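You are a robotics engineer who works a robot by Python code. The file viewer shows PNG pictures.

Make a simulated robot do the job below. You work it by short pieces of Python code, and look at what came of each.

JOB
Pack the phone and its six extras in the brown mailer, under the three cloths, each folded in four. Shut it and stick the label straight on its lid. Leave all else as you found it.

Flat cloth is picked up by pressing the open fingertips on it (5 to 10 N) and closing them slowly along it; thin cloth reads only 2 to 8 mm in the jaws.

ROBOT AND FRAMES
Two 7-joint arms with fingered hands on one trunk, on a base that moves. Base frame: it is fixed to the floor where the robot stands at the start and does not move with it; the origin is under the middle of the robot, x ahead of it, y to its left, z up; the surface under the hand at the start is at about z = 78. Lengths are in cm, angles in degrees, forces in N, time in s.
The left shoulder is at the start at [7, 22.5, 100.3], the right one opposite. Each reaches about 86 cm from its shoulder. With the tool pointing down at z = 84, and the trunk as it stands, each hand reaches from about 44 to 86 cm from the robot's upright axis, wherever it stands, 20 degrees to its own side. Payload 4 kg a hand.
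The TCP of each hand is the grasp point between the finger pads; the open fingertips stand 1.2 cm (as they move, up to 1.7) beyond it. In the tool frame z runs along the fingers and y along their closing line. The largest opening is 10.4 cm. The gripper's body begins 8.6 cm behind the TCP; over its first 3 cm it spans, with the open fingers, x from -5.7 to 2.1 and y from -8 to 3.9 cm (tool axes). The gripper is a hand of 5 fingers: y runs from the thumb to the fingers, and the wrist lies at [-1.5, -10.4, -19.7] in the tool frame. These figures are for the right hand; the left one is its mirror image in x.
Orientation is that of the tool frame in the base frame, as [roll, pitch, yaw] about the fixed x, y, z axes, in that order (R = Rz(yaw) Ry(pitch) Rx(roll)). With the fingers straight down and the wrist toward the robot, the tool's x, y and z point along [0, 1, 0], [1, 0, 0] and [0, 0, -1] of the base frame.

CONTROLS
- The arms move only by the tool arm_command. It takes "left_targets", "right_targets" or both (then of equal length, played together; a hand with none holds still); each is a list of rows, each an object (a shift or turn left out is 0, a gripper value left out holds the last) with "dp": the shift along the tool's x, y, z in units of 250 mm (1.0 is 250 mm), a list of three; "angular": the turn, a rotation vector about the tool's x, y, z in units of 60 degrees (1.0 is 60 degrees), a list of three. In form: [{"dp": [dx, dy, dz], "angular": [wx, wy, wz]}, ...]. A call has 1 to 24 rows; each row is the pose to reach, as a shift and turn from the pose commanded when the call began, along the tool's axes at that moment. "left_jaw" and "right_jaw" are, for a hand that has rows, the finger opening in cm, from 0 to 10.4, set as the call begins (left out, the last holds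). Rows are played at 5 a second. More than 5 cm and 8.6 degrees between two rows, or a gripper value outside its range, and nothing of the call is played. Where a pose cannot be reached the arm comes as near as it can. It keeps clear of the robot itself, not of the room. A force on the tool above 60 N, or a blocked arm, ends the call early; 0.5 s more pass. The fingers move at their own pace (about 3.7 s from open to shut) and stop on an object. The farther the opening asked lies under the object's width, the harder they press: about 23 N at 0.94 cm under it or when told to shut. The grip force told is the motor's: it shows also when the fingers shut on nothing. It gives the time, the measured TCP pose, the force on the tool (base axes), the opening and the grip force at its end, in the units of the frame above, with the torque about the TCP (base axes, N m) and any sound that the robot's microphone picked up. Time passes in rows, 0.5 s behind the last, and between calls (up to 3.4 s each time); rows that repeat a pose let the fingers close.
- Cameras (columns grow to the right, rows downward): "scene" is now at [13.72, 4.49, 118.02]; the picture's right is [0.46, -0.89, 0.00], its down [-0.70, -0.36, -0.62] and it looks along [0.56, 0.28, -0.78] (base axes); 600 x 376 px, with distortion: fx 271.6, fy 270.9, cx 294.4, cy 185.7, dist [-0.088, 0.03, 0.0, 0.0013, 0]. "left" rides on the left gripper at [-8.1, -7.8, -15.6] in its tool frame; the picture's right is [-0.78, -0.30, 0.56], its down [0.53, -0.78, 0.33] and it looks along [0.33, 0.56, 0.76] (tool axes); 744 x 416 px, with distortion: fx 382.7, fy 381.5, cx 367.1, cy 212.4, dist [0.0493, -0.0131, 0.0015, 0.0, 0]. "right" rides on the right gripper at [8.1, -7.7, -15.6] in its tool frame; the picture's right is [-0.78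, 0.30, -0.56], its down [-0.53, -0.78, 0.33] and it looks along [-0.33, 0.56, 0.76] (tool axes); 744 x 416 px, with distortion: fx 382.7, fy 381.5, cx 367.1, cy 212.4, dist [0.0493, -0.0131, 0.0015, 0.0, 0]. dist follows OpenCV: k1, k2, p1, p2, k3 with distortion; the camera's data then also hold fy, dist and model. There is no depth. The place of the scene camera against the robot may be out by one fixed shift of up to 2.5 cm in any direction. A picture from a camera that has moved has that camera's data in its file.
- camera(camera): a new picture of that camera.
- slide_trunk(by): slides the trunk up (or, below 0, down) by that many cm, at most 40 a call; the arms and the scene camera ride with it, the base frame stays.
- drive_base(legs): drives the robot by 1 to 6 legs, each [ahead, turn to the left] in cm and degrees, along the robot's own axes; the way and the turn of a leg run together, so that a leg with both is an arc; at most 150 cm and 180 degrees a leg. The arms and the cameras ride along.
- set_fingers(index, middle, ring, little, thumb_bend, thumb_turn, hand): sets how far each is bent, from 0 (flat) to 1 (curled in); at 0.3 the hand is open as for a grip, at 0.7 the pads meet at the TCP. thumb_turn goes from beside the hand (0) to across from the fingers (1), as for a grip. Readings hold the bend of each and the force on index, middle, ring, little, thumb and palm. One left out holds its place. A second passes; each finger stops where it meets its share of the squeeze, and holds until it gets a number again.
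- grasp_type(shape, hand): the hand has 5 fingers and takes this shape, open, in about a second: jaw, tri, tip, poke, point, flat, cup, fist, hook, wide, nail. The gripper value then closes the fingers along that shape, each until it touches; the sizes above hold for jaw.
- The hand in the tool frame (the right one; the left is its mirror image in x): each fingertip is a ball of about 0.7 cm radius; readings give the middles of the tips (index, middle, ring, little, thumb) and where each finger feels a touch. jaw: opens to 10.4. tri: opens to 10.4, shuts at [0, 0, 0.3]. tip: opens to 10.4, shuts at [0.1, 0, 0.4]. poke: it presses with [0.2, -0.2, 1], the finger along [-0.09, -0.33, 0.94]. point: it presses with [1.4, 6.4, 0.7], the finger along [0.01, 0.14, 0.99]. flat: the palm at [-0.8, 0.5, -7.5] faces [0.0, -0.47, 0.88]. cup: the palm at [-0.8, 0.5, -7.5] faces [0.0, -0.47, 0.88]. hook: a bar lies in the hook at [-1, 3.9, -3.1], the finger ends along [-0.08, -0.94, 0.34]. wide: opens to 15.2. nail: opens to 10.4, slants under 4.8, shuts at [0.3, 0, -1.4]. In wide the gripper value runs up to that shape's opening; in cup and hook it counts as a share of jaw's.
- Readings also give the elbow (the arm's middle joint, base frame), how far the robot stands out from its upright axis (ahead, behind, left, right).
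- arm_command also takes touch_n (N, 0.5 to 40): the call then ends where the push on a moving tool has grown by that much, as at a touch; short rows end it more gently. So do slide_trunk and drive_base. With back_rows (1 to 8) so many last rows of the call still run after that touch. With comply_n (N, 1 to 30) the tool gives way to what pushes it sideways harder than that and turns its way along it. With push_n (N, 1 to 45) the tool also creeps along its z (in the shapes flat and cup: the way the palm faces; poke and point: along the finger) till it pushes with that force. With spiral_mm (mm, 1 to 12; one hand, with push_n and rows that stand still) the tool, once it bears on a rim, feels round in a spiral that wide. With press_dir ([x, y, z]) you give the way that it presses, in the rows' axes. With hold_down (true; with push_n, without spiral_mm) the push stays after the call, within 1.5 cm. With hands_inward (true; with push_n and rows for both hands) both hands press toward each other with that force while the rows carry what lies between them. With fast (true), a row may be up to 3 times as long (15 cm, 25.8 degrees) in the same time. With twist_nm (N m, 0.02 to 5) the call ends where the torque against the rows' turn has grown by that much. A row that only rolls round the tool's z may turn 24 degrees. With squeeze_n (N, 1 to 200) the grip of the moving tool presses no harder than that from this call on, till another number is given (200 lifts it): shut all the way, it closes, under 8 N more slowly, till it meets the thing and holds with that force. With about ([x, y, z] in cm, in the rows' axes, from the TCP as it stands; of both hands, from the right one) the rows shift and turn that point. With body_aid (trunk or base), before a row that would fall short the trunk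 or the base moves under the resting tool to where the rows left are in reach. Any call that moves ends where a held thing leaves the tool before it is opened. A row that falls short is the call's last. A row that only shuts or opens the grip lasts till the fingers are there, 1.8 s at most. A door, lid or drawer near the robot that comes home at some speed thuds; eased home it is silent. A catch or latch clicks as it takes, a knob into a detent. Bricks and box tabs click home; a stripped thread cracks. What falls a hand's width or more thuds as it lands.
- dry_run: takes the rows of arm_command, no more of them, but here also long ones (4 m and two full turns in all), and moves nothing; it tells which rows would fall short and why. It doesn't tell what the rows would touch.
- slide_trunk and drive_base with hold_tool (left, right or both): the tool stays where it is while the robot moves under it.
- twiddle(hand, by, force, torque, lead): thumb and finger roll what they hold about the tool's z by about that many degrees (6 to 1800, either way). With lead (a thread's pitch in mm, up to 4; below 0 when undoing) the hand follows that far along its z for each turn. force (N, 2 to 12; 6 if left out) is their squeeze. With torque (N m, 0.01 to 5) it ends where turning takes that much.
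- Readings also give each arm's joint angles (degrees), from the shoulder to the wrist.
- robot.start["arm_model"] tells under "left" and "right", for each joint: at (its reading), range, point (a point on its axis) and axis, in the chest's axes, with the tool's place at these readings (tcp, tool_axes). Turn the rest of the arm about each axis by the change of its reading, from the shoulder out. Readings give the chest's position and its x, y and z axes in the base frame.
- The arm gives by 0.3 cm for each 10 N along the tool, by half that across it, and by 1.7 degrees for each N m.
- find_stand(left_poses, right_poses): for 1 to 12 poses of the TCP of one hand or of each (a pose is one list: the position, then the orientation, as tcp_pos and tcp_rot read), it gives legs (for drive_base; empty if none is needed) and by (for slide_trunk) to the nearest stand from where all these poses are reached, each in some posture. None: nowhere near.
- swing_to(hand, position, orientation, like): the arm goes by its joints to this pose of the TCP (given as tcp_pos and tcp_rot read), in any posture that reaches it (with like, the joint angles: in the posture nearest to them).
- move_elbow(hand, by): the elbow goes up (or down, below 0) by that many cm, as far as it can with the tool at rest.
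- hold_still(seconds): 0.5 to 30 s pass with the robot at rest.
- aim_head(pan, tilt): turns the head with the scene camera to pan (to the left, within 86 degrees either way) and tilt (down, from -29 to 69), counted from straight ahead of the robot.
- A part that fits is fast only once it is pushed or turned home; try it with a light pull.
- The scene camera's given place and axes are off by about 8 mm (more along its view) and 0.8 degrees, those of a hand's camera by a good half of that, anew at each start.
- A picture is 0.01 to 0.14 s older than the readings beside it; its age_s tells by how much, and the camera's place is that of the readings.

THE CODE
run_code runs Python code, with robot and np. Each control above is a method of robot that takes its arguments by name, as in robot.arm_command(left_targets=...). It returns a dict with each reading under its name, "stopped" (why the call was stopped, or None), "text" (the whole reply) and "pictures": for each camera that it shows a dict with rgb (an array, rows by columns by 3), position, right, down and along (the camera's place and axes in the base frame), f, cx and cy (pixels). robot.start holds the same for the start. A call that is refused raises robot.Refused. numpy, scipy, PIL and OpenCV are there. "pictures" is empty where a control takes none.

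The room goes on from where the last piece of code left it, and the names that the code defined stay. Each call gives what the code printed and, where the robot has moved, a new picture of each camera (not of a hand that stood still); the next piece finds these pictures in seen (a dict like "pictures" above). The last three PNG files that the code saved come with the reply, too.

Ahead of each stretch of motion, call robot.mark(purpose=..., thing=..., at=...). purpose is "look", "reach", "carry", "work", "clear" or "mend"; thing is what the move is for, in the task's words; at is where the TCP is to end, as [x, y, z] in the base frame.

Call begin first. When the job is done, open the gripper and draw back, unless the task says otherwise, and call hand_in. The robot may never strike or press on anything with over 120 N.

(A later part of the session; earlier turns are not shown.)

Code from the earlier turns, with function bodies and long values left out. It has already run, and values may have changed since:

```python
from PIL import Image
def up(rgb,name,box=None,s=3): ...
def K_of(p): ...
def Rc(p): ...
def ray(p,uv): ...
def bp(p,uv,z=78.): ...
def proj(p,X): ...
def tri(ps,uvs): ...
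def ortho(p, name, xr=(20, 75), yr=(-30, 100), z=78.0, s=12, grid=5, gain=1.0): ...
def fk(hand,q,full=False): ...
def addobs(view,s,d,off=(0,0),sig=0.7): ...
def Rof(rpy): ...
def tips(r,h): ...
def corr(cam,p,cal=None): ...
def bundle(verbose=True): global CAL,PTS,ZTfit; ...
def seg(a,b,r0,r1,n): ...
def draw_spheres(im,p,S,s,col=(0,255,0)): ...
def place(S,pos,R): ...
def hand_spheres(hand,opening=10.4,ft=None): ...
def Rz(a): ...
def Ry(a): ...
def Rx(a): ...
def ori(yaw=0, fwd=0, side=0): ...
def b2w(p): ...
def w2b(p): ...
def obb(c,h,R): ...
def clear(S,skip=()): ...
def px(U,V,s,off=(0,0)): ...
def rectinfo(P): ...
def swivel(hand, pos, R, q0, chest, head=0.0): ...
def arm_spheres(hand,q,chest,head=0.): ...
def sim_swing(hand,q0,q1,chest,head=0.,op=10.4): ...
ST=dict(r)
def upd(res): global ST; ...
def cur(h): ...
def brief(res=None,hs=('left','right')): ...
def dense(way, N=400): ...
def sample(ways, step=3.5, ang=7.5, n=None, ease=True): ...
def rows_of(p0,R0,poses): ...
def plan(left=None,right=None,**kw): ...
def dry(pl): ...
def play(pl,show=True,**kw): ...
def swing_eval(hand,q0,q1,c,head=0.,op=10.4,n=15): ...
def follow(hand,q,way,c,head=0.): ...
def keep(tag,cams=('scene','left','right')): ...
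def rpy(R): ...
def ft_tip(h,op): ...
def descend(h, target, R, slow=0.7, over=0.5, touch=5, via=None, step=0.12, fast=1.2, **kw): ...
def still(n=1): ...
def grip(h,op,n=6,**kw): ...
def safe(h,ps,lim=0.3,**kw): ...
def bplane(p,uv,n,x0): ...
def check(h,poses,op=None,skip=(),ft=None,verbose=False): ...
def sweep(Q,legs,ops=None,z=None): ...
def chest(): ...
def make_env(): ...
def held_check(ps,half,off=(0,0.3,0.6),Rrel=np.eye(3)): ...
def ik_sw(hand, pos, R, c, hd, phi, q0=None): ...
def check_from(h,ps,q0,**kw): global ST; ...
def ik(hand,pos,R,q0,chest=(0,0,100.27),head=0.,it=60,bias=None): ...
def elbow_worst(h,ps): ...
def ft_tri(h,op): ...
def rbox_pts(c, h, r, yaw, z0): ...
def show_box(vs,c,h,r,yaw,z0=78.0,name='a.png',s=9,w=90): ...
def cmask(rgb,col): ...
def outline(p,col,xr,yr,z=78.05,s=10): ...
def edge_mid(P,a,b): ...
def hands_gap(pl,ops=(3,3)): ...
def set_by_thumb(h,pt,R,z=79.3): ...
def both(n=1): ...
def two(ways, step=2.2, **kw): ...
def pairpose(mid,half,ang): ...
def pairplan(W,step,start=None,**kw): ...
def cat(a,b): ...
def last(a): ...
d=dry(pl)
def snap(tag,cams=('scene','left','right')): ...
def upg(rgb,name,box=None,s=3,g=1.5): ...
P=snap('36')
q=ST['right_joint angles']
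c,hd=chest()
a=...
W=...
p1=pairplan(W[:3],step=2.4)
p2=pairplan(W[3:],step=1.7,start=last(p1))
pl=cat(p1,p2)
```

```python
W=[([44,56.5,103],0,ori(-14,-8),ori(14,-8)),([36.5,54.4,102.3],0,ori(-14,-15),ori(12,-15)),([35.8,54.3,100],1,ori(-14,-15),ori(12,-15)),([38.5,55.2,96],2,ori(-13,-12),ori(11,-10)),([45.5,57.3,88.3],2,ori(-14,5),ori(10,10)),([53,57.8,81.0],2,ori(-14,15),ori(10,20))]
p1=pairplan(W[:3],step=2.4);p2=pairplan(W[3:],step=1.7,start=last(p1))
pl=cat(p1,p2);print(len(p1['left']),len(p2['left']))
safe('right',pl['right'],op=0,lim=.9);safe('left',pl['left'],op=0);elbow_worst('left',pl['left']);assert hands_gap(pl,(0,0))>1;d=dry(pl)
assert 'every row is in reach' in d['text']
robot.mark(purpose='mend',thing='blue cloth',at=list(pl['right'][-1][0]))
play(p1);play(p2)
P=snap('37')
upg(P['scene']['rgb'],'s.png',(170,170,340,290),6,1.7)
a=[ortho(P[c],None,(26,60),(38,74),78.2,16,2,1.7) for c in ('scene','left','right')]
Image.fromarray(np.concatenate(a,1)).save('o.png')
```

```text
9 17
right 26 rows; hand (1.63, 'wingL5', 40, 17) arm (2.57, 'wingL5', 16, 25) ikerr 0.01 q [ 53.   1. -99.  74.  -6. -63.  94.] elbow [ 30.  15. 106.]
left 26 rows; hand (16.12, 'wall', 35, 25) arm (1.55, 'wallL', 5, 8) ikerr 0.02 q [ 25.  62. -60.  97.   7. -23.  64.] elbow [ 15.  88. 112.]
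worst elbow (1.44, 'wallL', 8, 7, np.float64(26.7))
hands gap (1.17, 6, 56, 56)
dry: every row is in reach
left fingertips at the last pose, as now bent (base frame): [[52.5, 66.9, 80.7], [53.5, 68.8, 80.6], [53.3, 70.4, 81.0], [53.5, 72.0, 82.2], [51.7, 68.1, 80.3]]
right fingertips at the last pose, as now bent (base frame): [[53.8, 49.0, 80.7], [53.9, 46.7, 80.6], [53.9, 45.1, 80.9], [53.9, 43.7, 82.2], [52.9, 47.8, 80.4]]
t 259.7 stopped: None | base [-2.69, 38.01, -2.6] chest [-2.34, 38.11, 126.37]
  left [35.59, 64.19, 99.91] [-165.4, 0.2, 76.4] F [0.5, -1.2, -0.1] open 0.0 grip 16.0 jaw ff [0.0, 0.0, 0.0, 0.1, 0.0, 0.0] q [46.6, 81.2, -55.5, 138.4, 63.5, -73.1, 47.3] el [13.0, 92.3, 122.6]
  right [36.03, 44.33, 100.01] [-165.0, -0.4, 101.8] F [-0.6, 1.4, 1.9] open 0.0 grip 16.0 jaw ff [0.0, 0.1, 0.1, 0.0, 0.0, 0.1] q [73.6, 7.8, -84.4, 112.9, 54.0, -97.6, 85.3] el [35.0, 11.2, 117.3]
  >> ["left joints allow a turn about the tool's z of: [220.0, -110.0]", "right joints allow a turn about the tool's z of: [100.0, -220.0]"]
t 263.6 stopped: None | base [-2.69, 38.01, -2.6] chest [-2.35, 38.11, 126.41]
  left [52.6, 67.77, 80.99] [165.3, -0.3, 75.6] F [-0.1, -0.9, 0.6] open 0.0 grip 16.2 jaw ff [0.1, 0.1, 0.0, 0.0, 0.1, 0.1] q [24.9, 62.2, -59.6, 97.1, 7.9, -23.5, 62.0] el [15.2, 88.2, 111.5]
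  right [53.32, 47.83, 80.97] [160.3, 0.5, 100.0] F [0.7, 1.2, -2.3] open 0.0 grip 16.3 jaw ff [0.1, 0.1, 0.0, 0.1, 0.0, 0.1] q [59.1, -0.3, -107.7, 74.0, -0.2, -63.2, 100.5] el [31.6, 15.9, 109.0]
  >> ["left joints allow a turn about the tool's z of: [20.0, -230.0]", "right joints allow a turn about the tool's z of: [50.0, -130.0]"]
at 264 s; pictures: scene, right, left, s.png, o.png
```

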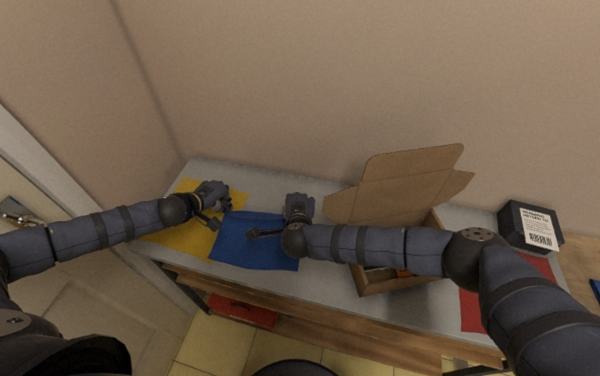

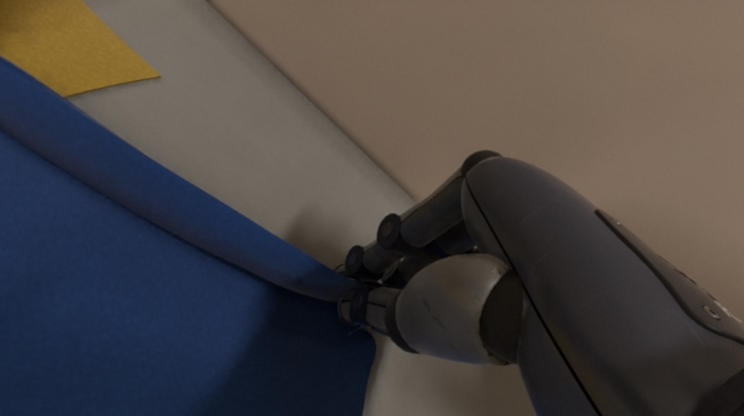

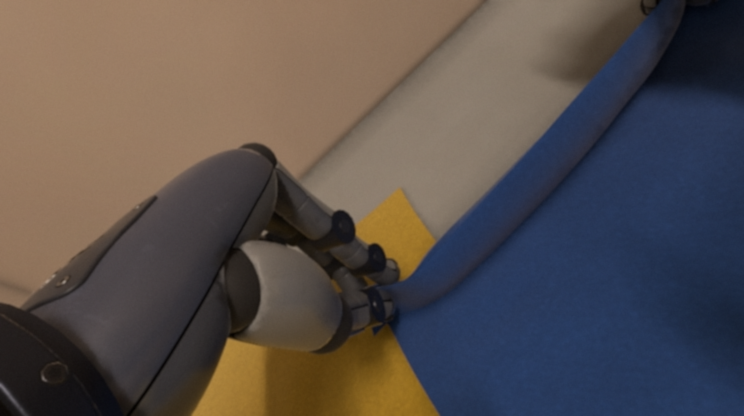

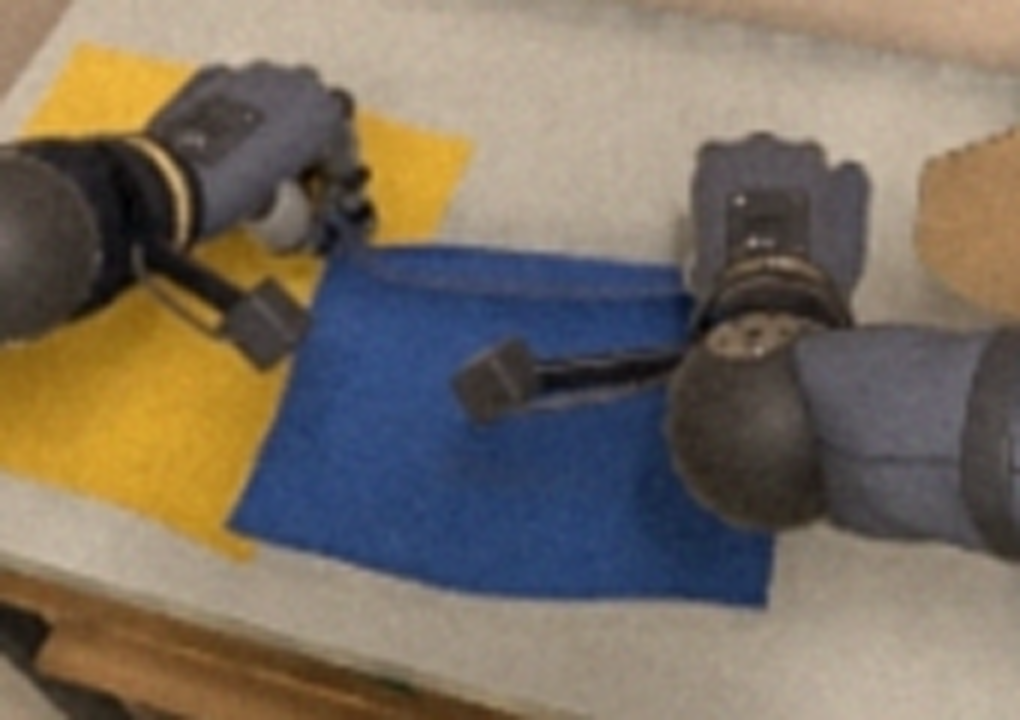

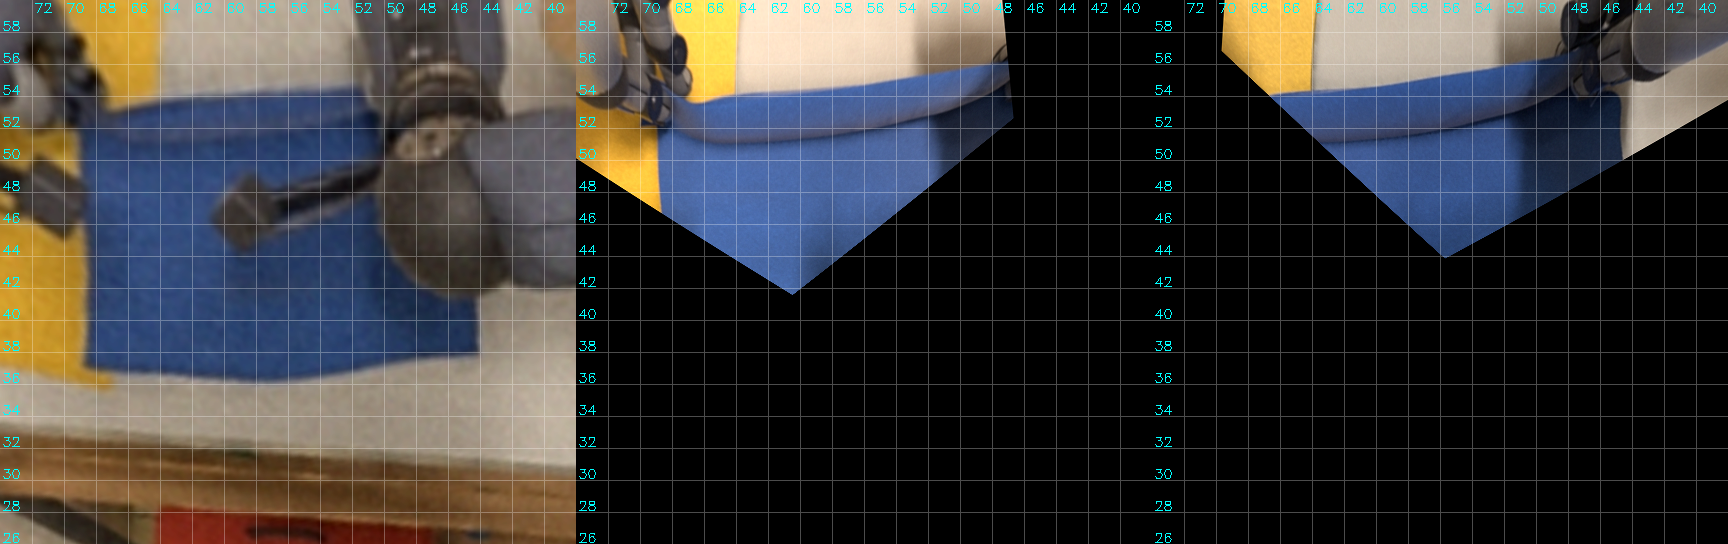

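```python
pL,RL=cur('left');pR,RR=cur('right')
pl=plan(left=[(pL+[1.8,0,-0.6],RL)],right=[(pR+[1.8,0.3,-0.5],RR)],n=6,ease=False)
pl=cat(pl,{h:[v[-1]] for h,v in pl.items()})
safe('right',pl['right'],op=4,lim=.9)
robot.mark(purpose='mend',thing='blue cloth',at=list(pl['right'][-1][0]))
play(pl,left_jaw=4,right_jaw=4)
print(tips(ST,'left'),tips(ST,'right'))
P=snap('38')
upg(P['left']['rgb'],'l.png',(300,0,744,416),2.5,1.9)
upg(P['right']['rgb'],'r.png',(0,0,444,416),2.5,2.3)
```

```text
right 7 rows; hand (2.04, 'wingL5', 12, 0) arm (2.25, 'wingL5', 16, 5) ikerr 0 q [  59.   -2. -107.   68.    0.  -60.  100.] elbow [ 32.  17. 109.]
t 265.5 stopped: None | base [-2.69, 38.01, -2.6] chest [-2.34, 38.12, 126.38]
  left [54.44, 67.8, 80.42] [165.3, -0.4, 75.6] F [-1.0, -0.1, -0.3] open 4.08 grip 0.0 jaw ff [0.0, 0.0, 0.1, 0.0, 0.0, 0.0] q [28.2, 59.9, -61.7, 92.8, 10.8, -22.1, 59.2] el [16.5, 87.4, 110.9]
  right [55.19, 48.14, 80.48] [160.3, 0.4, 100.1] F [0.5, 0.2, -1.0] open 3.94 grip 0.1 jaw ff [0.0, 0.0, 0.0, 0.0, 0.1, 0.0] q [58.0, -1.6, -105.4, 68.6, -0.6, -59.4, 98.3] el [31.3, 16.8, 108.5]
  >> ["left joints allow a turn about the tool's z of: [300.0, -220.0]", "right joints allow a turn about the tool's z of: [40.0, -120.0]"]
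[[56.88 66.58 80.7 ]
 [57.34 68.19 80.75]
 [57.69 69.79 81.08]
 [57.98 71.23 82.43]
 [51.97 68.51 79.41]] [[57.72 49.22 81.04]
 [58.04 47.57 81.05]
 [58.19 45.93 81.42]
 [58.26 44.34 82.65]
 [52.62 47.75 79.26]]
at 266 s; pictures: scene, right, left, l.png, r.png
```

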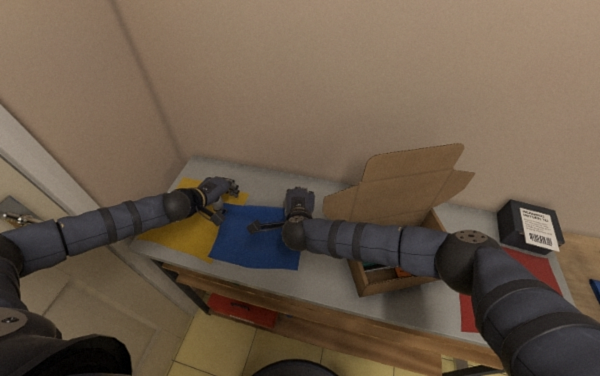

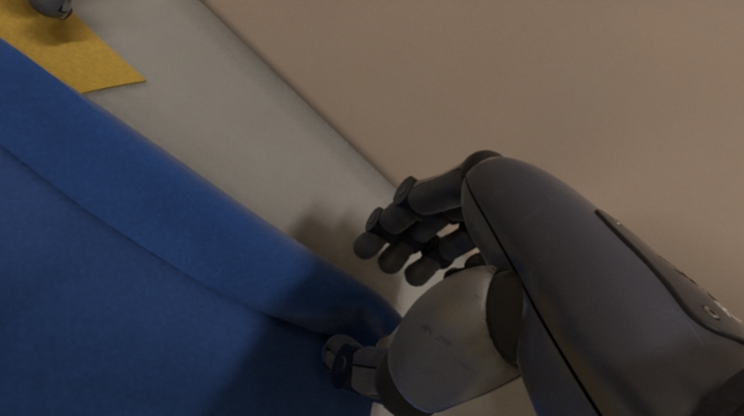

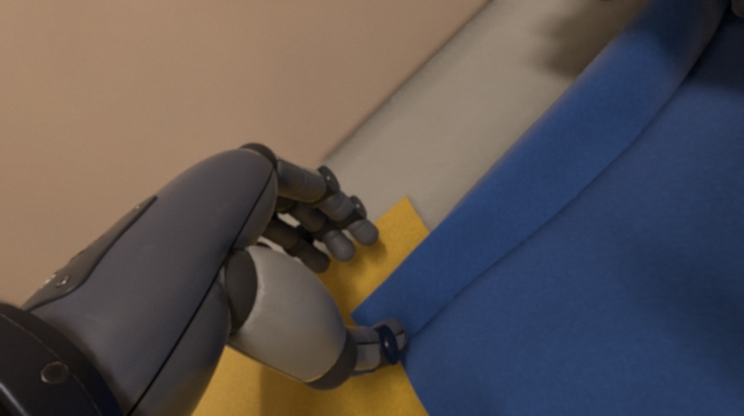

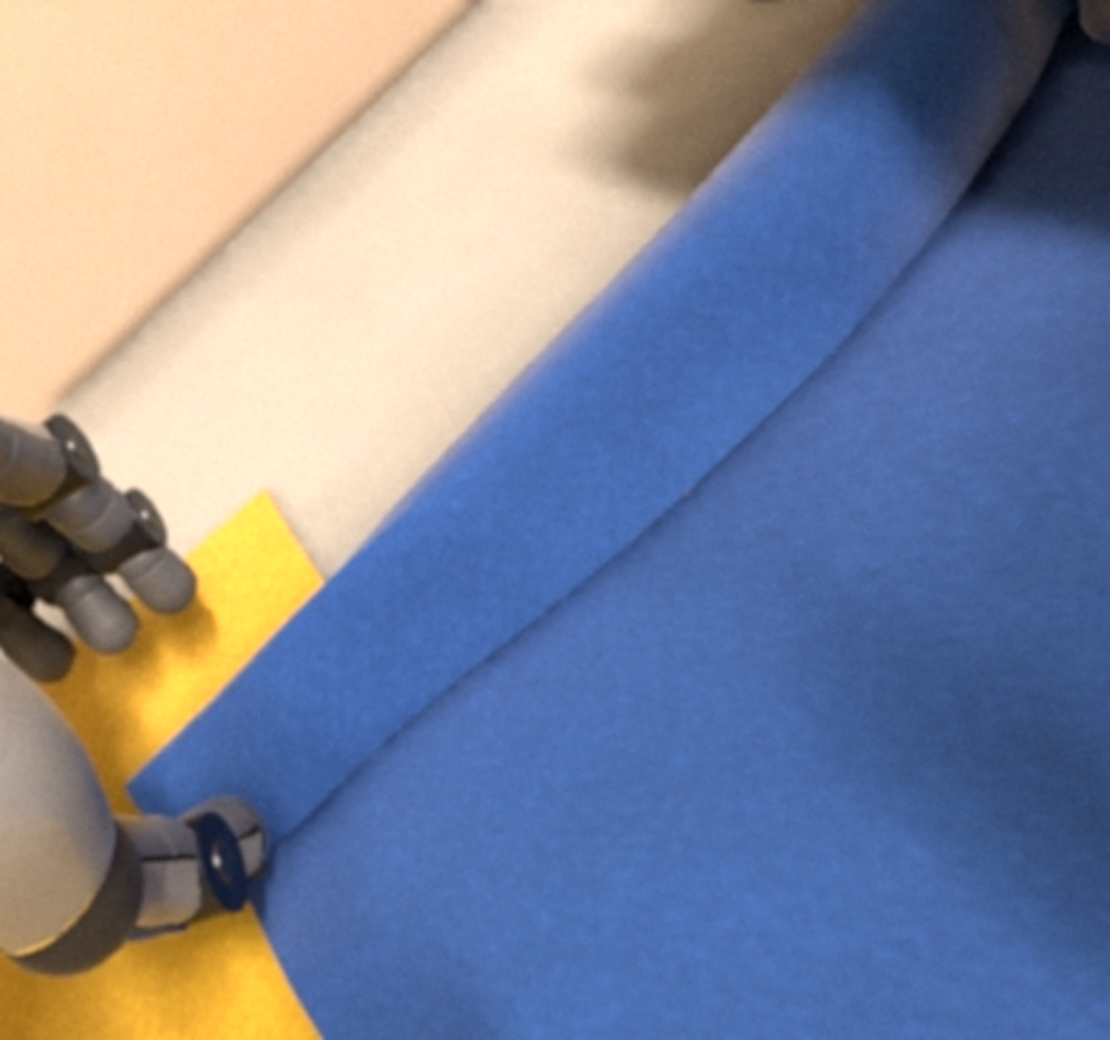

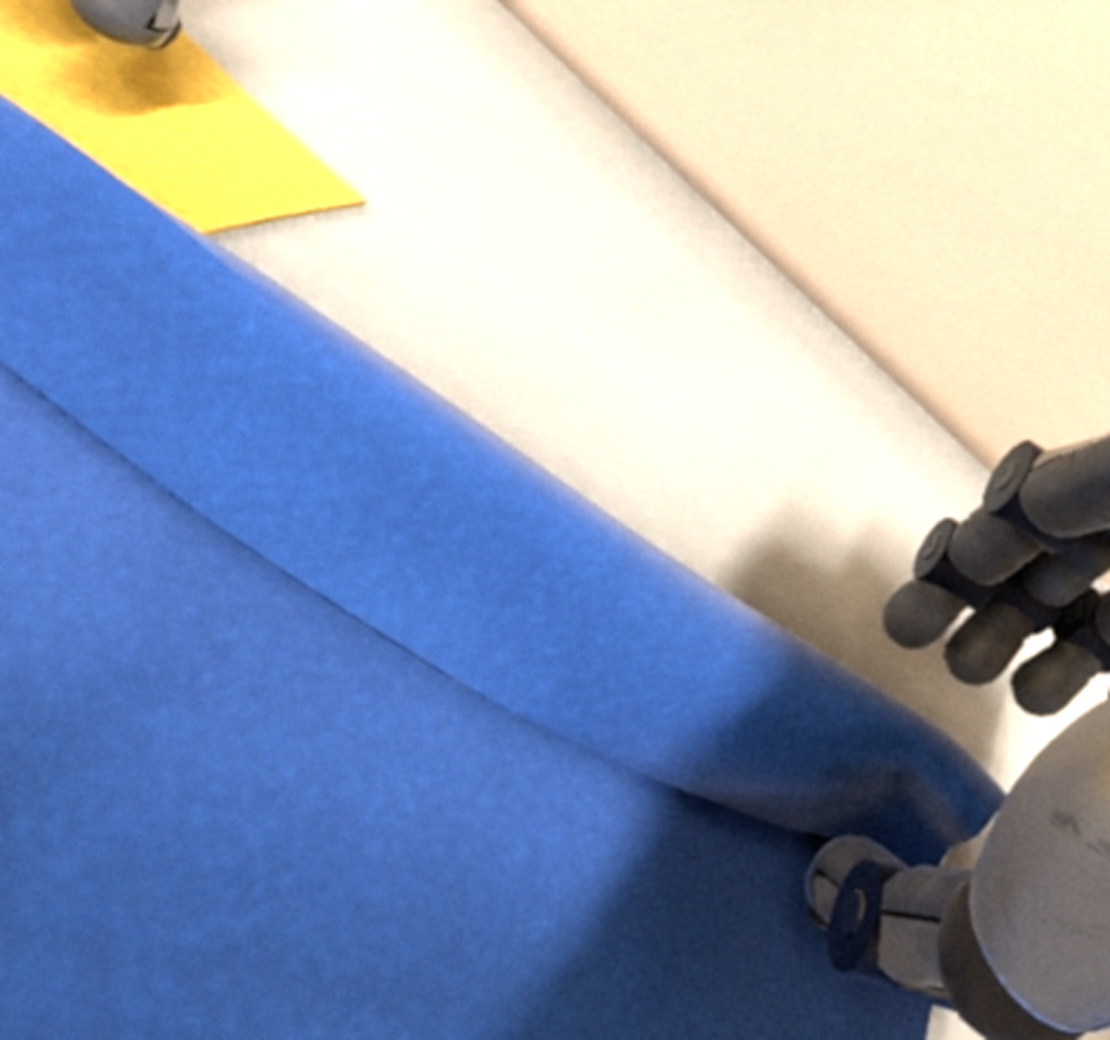

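```python
pL,R0L=cur('left');pR,R0R=cur('right')
RL,RR=ori(-22,0),ori(12,0)
gL=np.array([48.7,63.9,82]);gR=np.array([49.0,47.6,82])
pl=plan(left=[(pL+[-0.8,0,2.2],R0L),(np.array([50.5,65.5,83]),ori(-21,5)),(gL,RL)],right=[(pR+[-0.8,0,2.2],R0R),(np.array([51,47.9,83]),ori(11,7)),(gR,RR)],step=1.6,ang=5)
safe('right',pl['right'],op=3,lim=.9);safe('left',pl['left'],op=3);assert hands_gap(pl,(3,3))>0.8
robot.mark(purpose='reach',thing='blue cloth',at=list(gR))
play(pl,left_jaw=2.8,right_jaw=2.8)
print(tips(ST,'left'),tips(ST,'right'))
P=snap('39')
a=[ortho(P[c],None,(32,60),(40,74),78.2,17,2,1.7) for c in ('scene','left','right')]
Image.fromarray(np.concatenate(a,1)).save('o.png')
```

```text
right 7 rows; hand (1.7, 'wingL5', 12, 2) arm (2.14, 'wingL5', 16, 0) ikerr 0.01 q [  62.    1. -101.   79.   26.  -65.   83.] elbow [ 33.  15. 111.]
left 7 rows; hand (13.89, 'wall', 35, 0) arm (4.49, 'wallL', 5, 3) ikerr 0.02 q [ 44.  64. -77. 103.  37. -35.  41.] elbow [ 19.  88. 115.]
hands gap (1.21, 6, 56, 56)
t 267.4 stopped: None | base [-2.69, 38.01, -2.6] chest [-2.35, 38.13, 126.45]
  left [48.73, 63.87, 81.98] [179.8, 0.3, 68.3] F [0.7, -0.1, 0.1] open 2.93 grip 0.1 jaw ff [0.1, 0.0, 0.0, 0.0, 0.1, 0.0] q [42.3, 63.4, -75.9, 103.4, 36.8, -35.1, 40.9] el [18.7, 88.2, 114.6]
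  right [48.98, 47.61, 82.0] [179.6, -0.2, 102.0] F [1.0, 0.4, 0.1] open 2.83 grip 0.1 jaw ff [0.0, 0.0, 0.1, 0.0, 0.1, 0.0] q [62.2, 1.7, -101.0, 79.3, 25.2, -65.0, 83.1] el [32.6, 14.8, 110.7]
  >> ["left joints allow a turn about the tool's z of: [10.0, -150.0]", "right joints allow a turn about the tool's z of: [50.0, -50.0]"]
[[50.44 62.55 81.61]
 [51.04 64.12 81.58]
 [51.59 65.63 82.04]
 [52.49 66.88 83.19]
 [46.77 64.63 81.66]] [[50.9  48.63 81.6 ]
 [51.3  47.03 81.57]
 [51.6  45.39 82.07]
 [52.12 43.84 83.33]
 [46.87 47.07 81.72]]
at 267 s; pictures: scene, right, left, o.png
```

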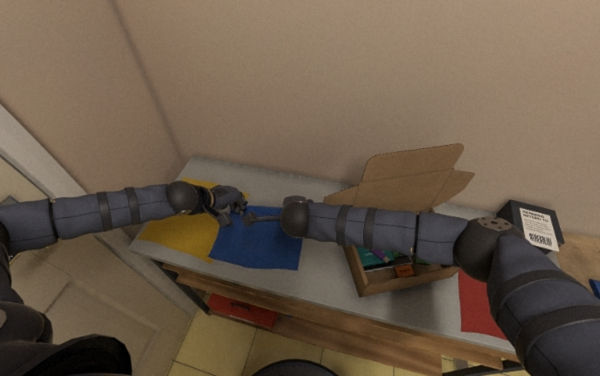

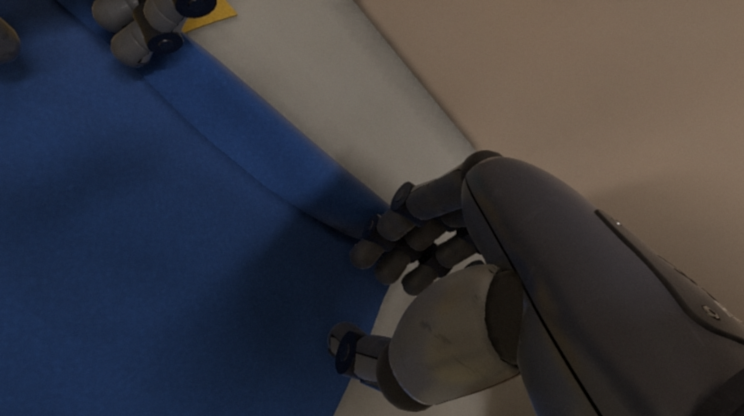

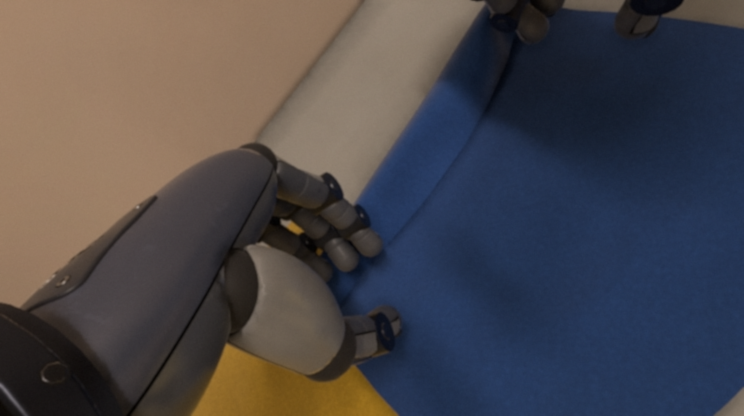

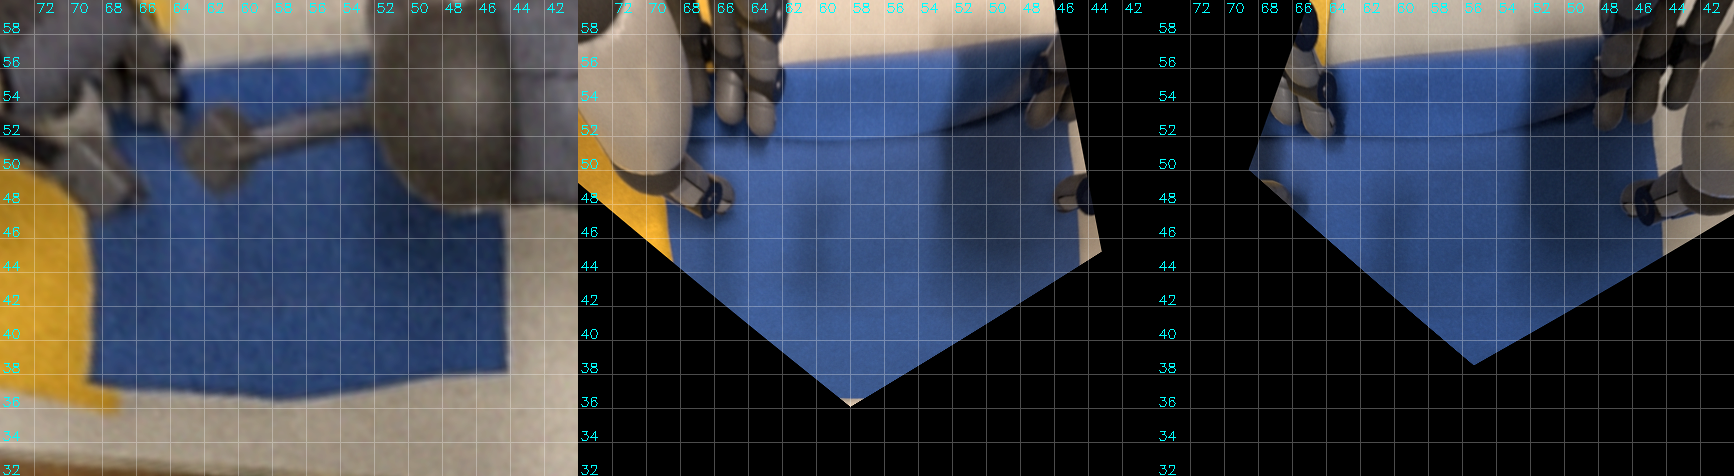

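```python
gL=np.array([48.8,63.9,79.35]);gR=np.array([50.0,47.6,79.35])
pl=plan(left=[(gL+[0,0,1],RL),(gL,RL)],right=[(gR+[0,0,1],RR),(gR,RR)],step=0.9)
safe('right',pl['right'],op=3,lim=.9)
robot.mark(purpose='reach',thing='blue cloth',at=list(gR))
play(pl,show=False)
res=upd(robot.arm_command(**both(6),push_n=7));brief(res)
res=upd(robot.arm_command(**both(9),left_jaw=0,right_jaw=0,squeeze_n=16,push_n=6));brief(res)
P=snap('40')
upg(P['left']['rgb'],'l.png',(300,0,744,416),2.5,2.1)
upg(P['right']['rgb'],'r.png',(0,0,444,416),2.5,2.5)
```

```text
right 5 rows; hand (1.63, 'wingL5', 12, 1) arm (2.35, 'wingL5', 16, 2) ikerr 0.01 q [  60.   -0. -102.   73.   25.  -61.   82.] elbow [ 32.  16. 110.]
t 270.4 stopped: None | base [-2.69, 38.01, -2.6] chest [-2.47, 38.08, 126.45]
  left [48.83, 63.88, 79.22] [180.0, -0.3, 67.8] F [0.4, -0.4, 7.7] open 2.66 grip 0.1 jaw ff [0.0, 0.1, 0.1, 0.0, 0.0, 0.0] q [40.1, 60.6, -76.2, 98.9, 34.4, -32.6, 40.7] el [19.0, 87.4, 113.1]
  right [49.98, 47.68, 79.24] [-179.9, -0.3, 102.0] F [0.3, 0.5, 6.9] open 2.83 grip 0.0 jaw ff [0.0, 0.1, 0.0, 0.1, 0.0, 0.1] q [59.7, -0.2, -101.2, 72.1, 24.5, -60.3, 81.3] el [31.9, 15.9, 109.5]
  >> ['left_mean force: [0.41, -0.51, 5.46]', 'right_mean force: [0.46, 0.01, 6.07]', "left joints allow a turn about the tool's z of: [10.0, -160.0]", "right joints allow a turn about the tool's z of: [40.0, -50.0]"]
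t 274.0 stopped: None | base [-2.69, 38.01, -2.6] chest [-2.47, 38.06, 126.45]
  left [48.86, 63.74, 79.26] [179.7, -0.2, 67.7] F [-0.5, -2.3, 5.2] open 0.0 grip 15.4 jaw ff [0.1, 0.0, 0.0, 0.0, 0.1, 0.0] q [40.0, 60.6, -76.1, 99.0, 34.2, -32.4, 40.8] el [19.0, 87.4, 113.1]
  right [49.97, 47.74, 79.28] [179.8, -0.4, 102.0] F [1.0, 1.5, 7.4] open 0.0 grip 15.9 jaw ff [0.0, 0.0, 0.0, 0.0, 0.0, 0.0] q [59.6, -0.2, -101.1, 72.2, 24.2, -60.4, 81.5] el [31.8, 16.0, 109.4]
  >> ['left_mean force: [-0.65, -2.27, 5.56]', 'right_mean force: [1.29, 2.23, 5.71]', "left joints allow a turn about the tool's z of: [10.0, -160.0]", "right joints allow a turn about the tool's z of: [40.0, -50.0]"]
at 274 s; pictures: scene, right, left, l.png, r.png
```

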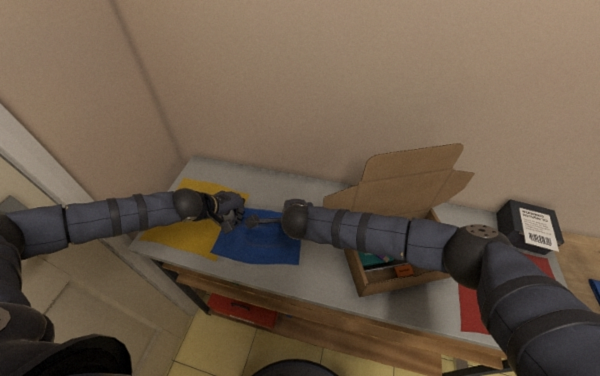

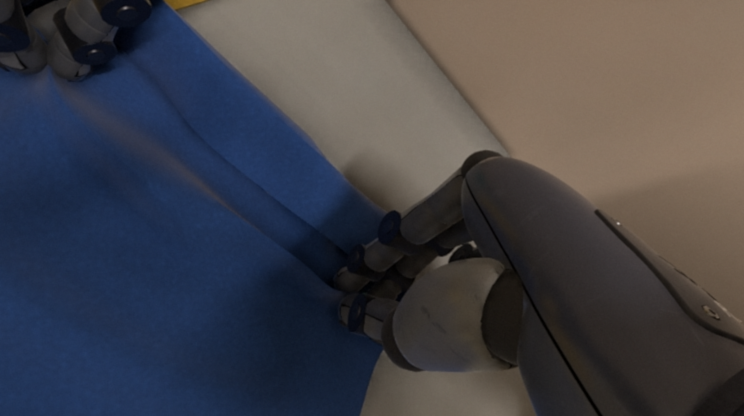

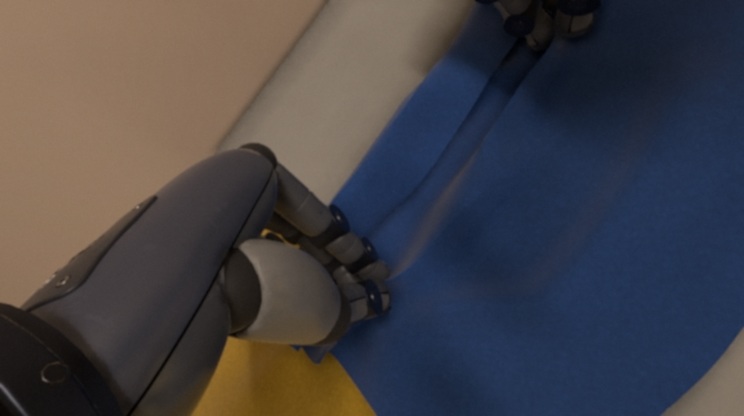

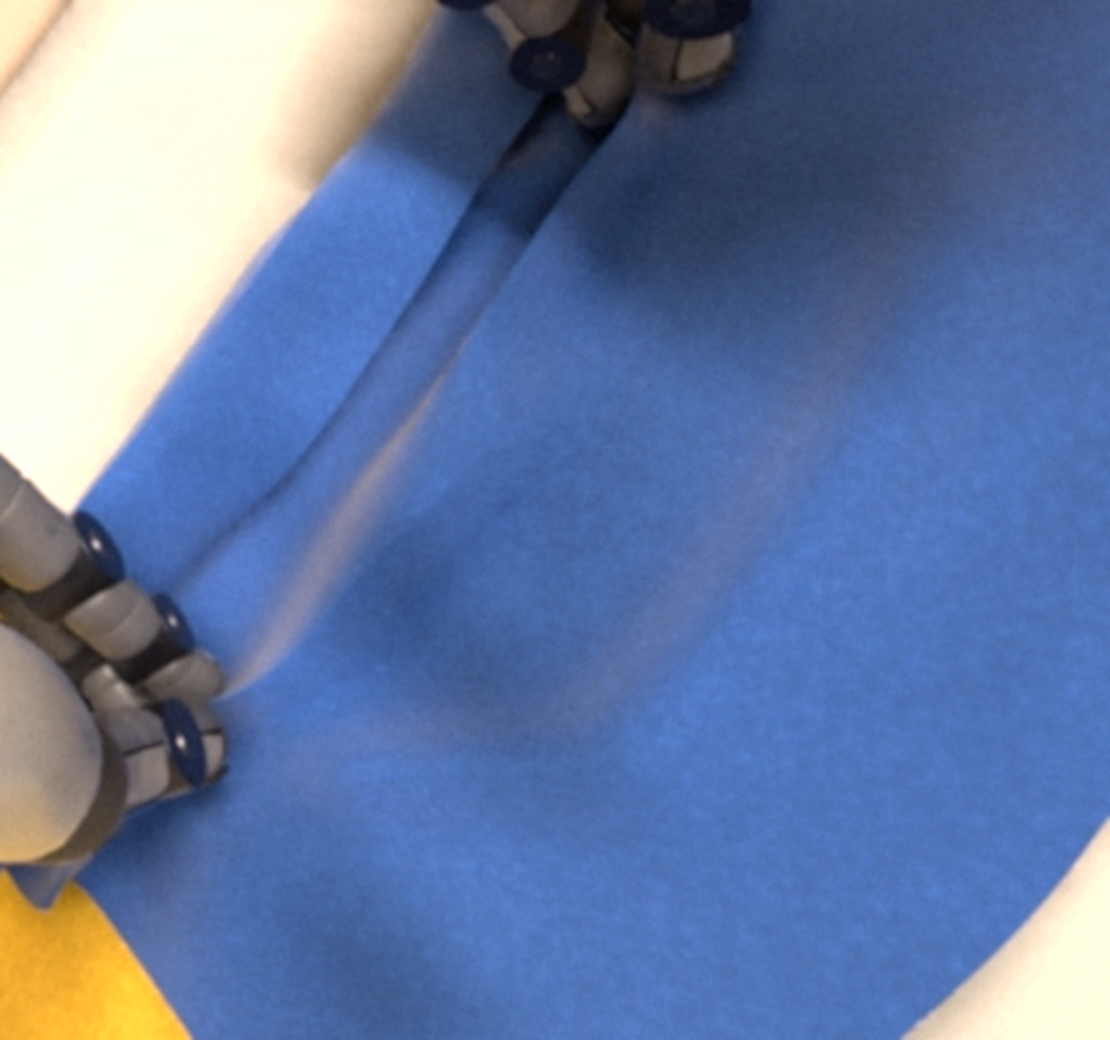

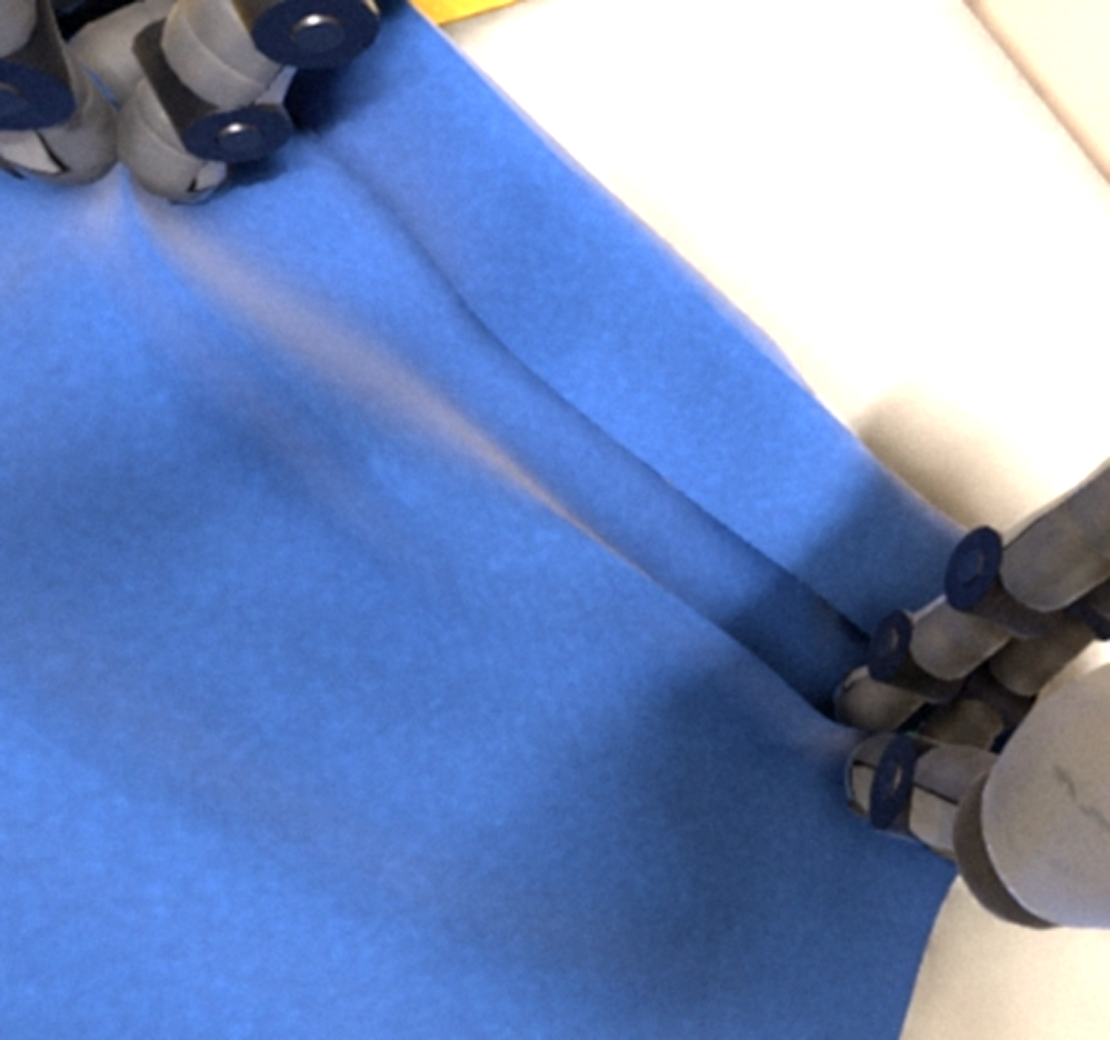

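```python
pL,_=cur('left');pR,_=cur('right')
half=np.linalg.norm(pL-pR)/2+0.1;mid=(pL+pR)/2;print(half,mid)
W=[(mid+[-0.5,0.3,5],3.5,RL,RR),([47.5,56.3,90],2,RL,RR),([46.5,56.2,93.5],0,RL,RR)]
pl=pairplan(W,step=1.6)
safe('right',pl['right'],op=0,lim=.9);safe('left',pl['left'],op=0);assert hands_gap(pl,(0,0))>0.8
robot.mark(purpose='work',thing='blue cloth',at=list(pl['right'][-1][0]))
play(pl)
P=snap('41')
upg(P['scene']['rgb'],'s.png',(190,160,330,280),8,1.9)
upg(P['left']['rgb'],'l.png',(300,0,744,416),2.5,2.1)
upg(P['right']['rgb'],'r.png',(0,0,444,416),2.5,2.5)
```

```text
8.119234689170781 [49.41 55.74 79.27]
right 11 rows; hand (1.83, 'wingL5', 12, 1) arm (2.47, 'wingL5', 16, 0) ikerr 0.01 q [ 71.   4. -94.  95.  34. -80.  82.] elbow [ 35.  14. 116.]
left 11 rows; hand (18.17, 'wall', 43, 0) arm (2.57, 'wallL', 5, 10) ikerr 0.01 q [ 51.  74. -72. 120.  50. -46.  37.] elbow [ 16.  91. 120.]
hands gap (1.08, 10, 56, 56)
t 276.7 stopped: None | base [-2.69, 38.01, -2.6] chest [-2.31, 38.13, 126.34]
  left [46.49, 64.44, 93.06] [-179.6, 0.4, 68.1] F [0.5, -4.1, -2.1] open 0.0 grip 16.1 jaw ff [0.0, 0.1, 0.0, 0.0, 0.0, 0.0] q [49.7, 74.3, -70.6, 119.4, 50.1, -46.4, 36.7] el [16.0, 91.0, 119.9]
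  right [46.57, 48.1, 93.12] [-179.7, 0.1, 101.9] F [1.0, 3.6, -0.4] open 0.0 grip 15.8 jaw ff [0.0, 0.0, 0.0, 0.1, 0.0, 0.0] q [70.6, 3.7, -93.7, 95.0, 33.9, -80.2, 81.8] el [34.6, 13.6, 115.3]
  >> ["left joints allow a turn about the tool's z of: [200.0, -130.0]", "right joints allow a turn about the tool's z of: [70.0, -150.0]"]
at 277 s; pictures: scene, right, left, s.png, l.png, r.png
```

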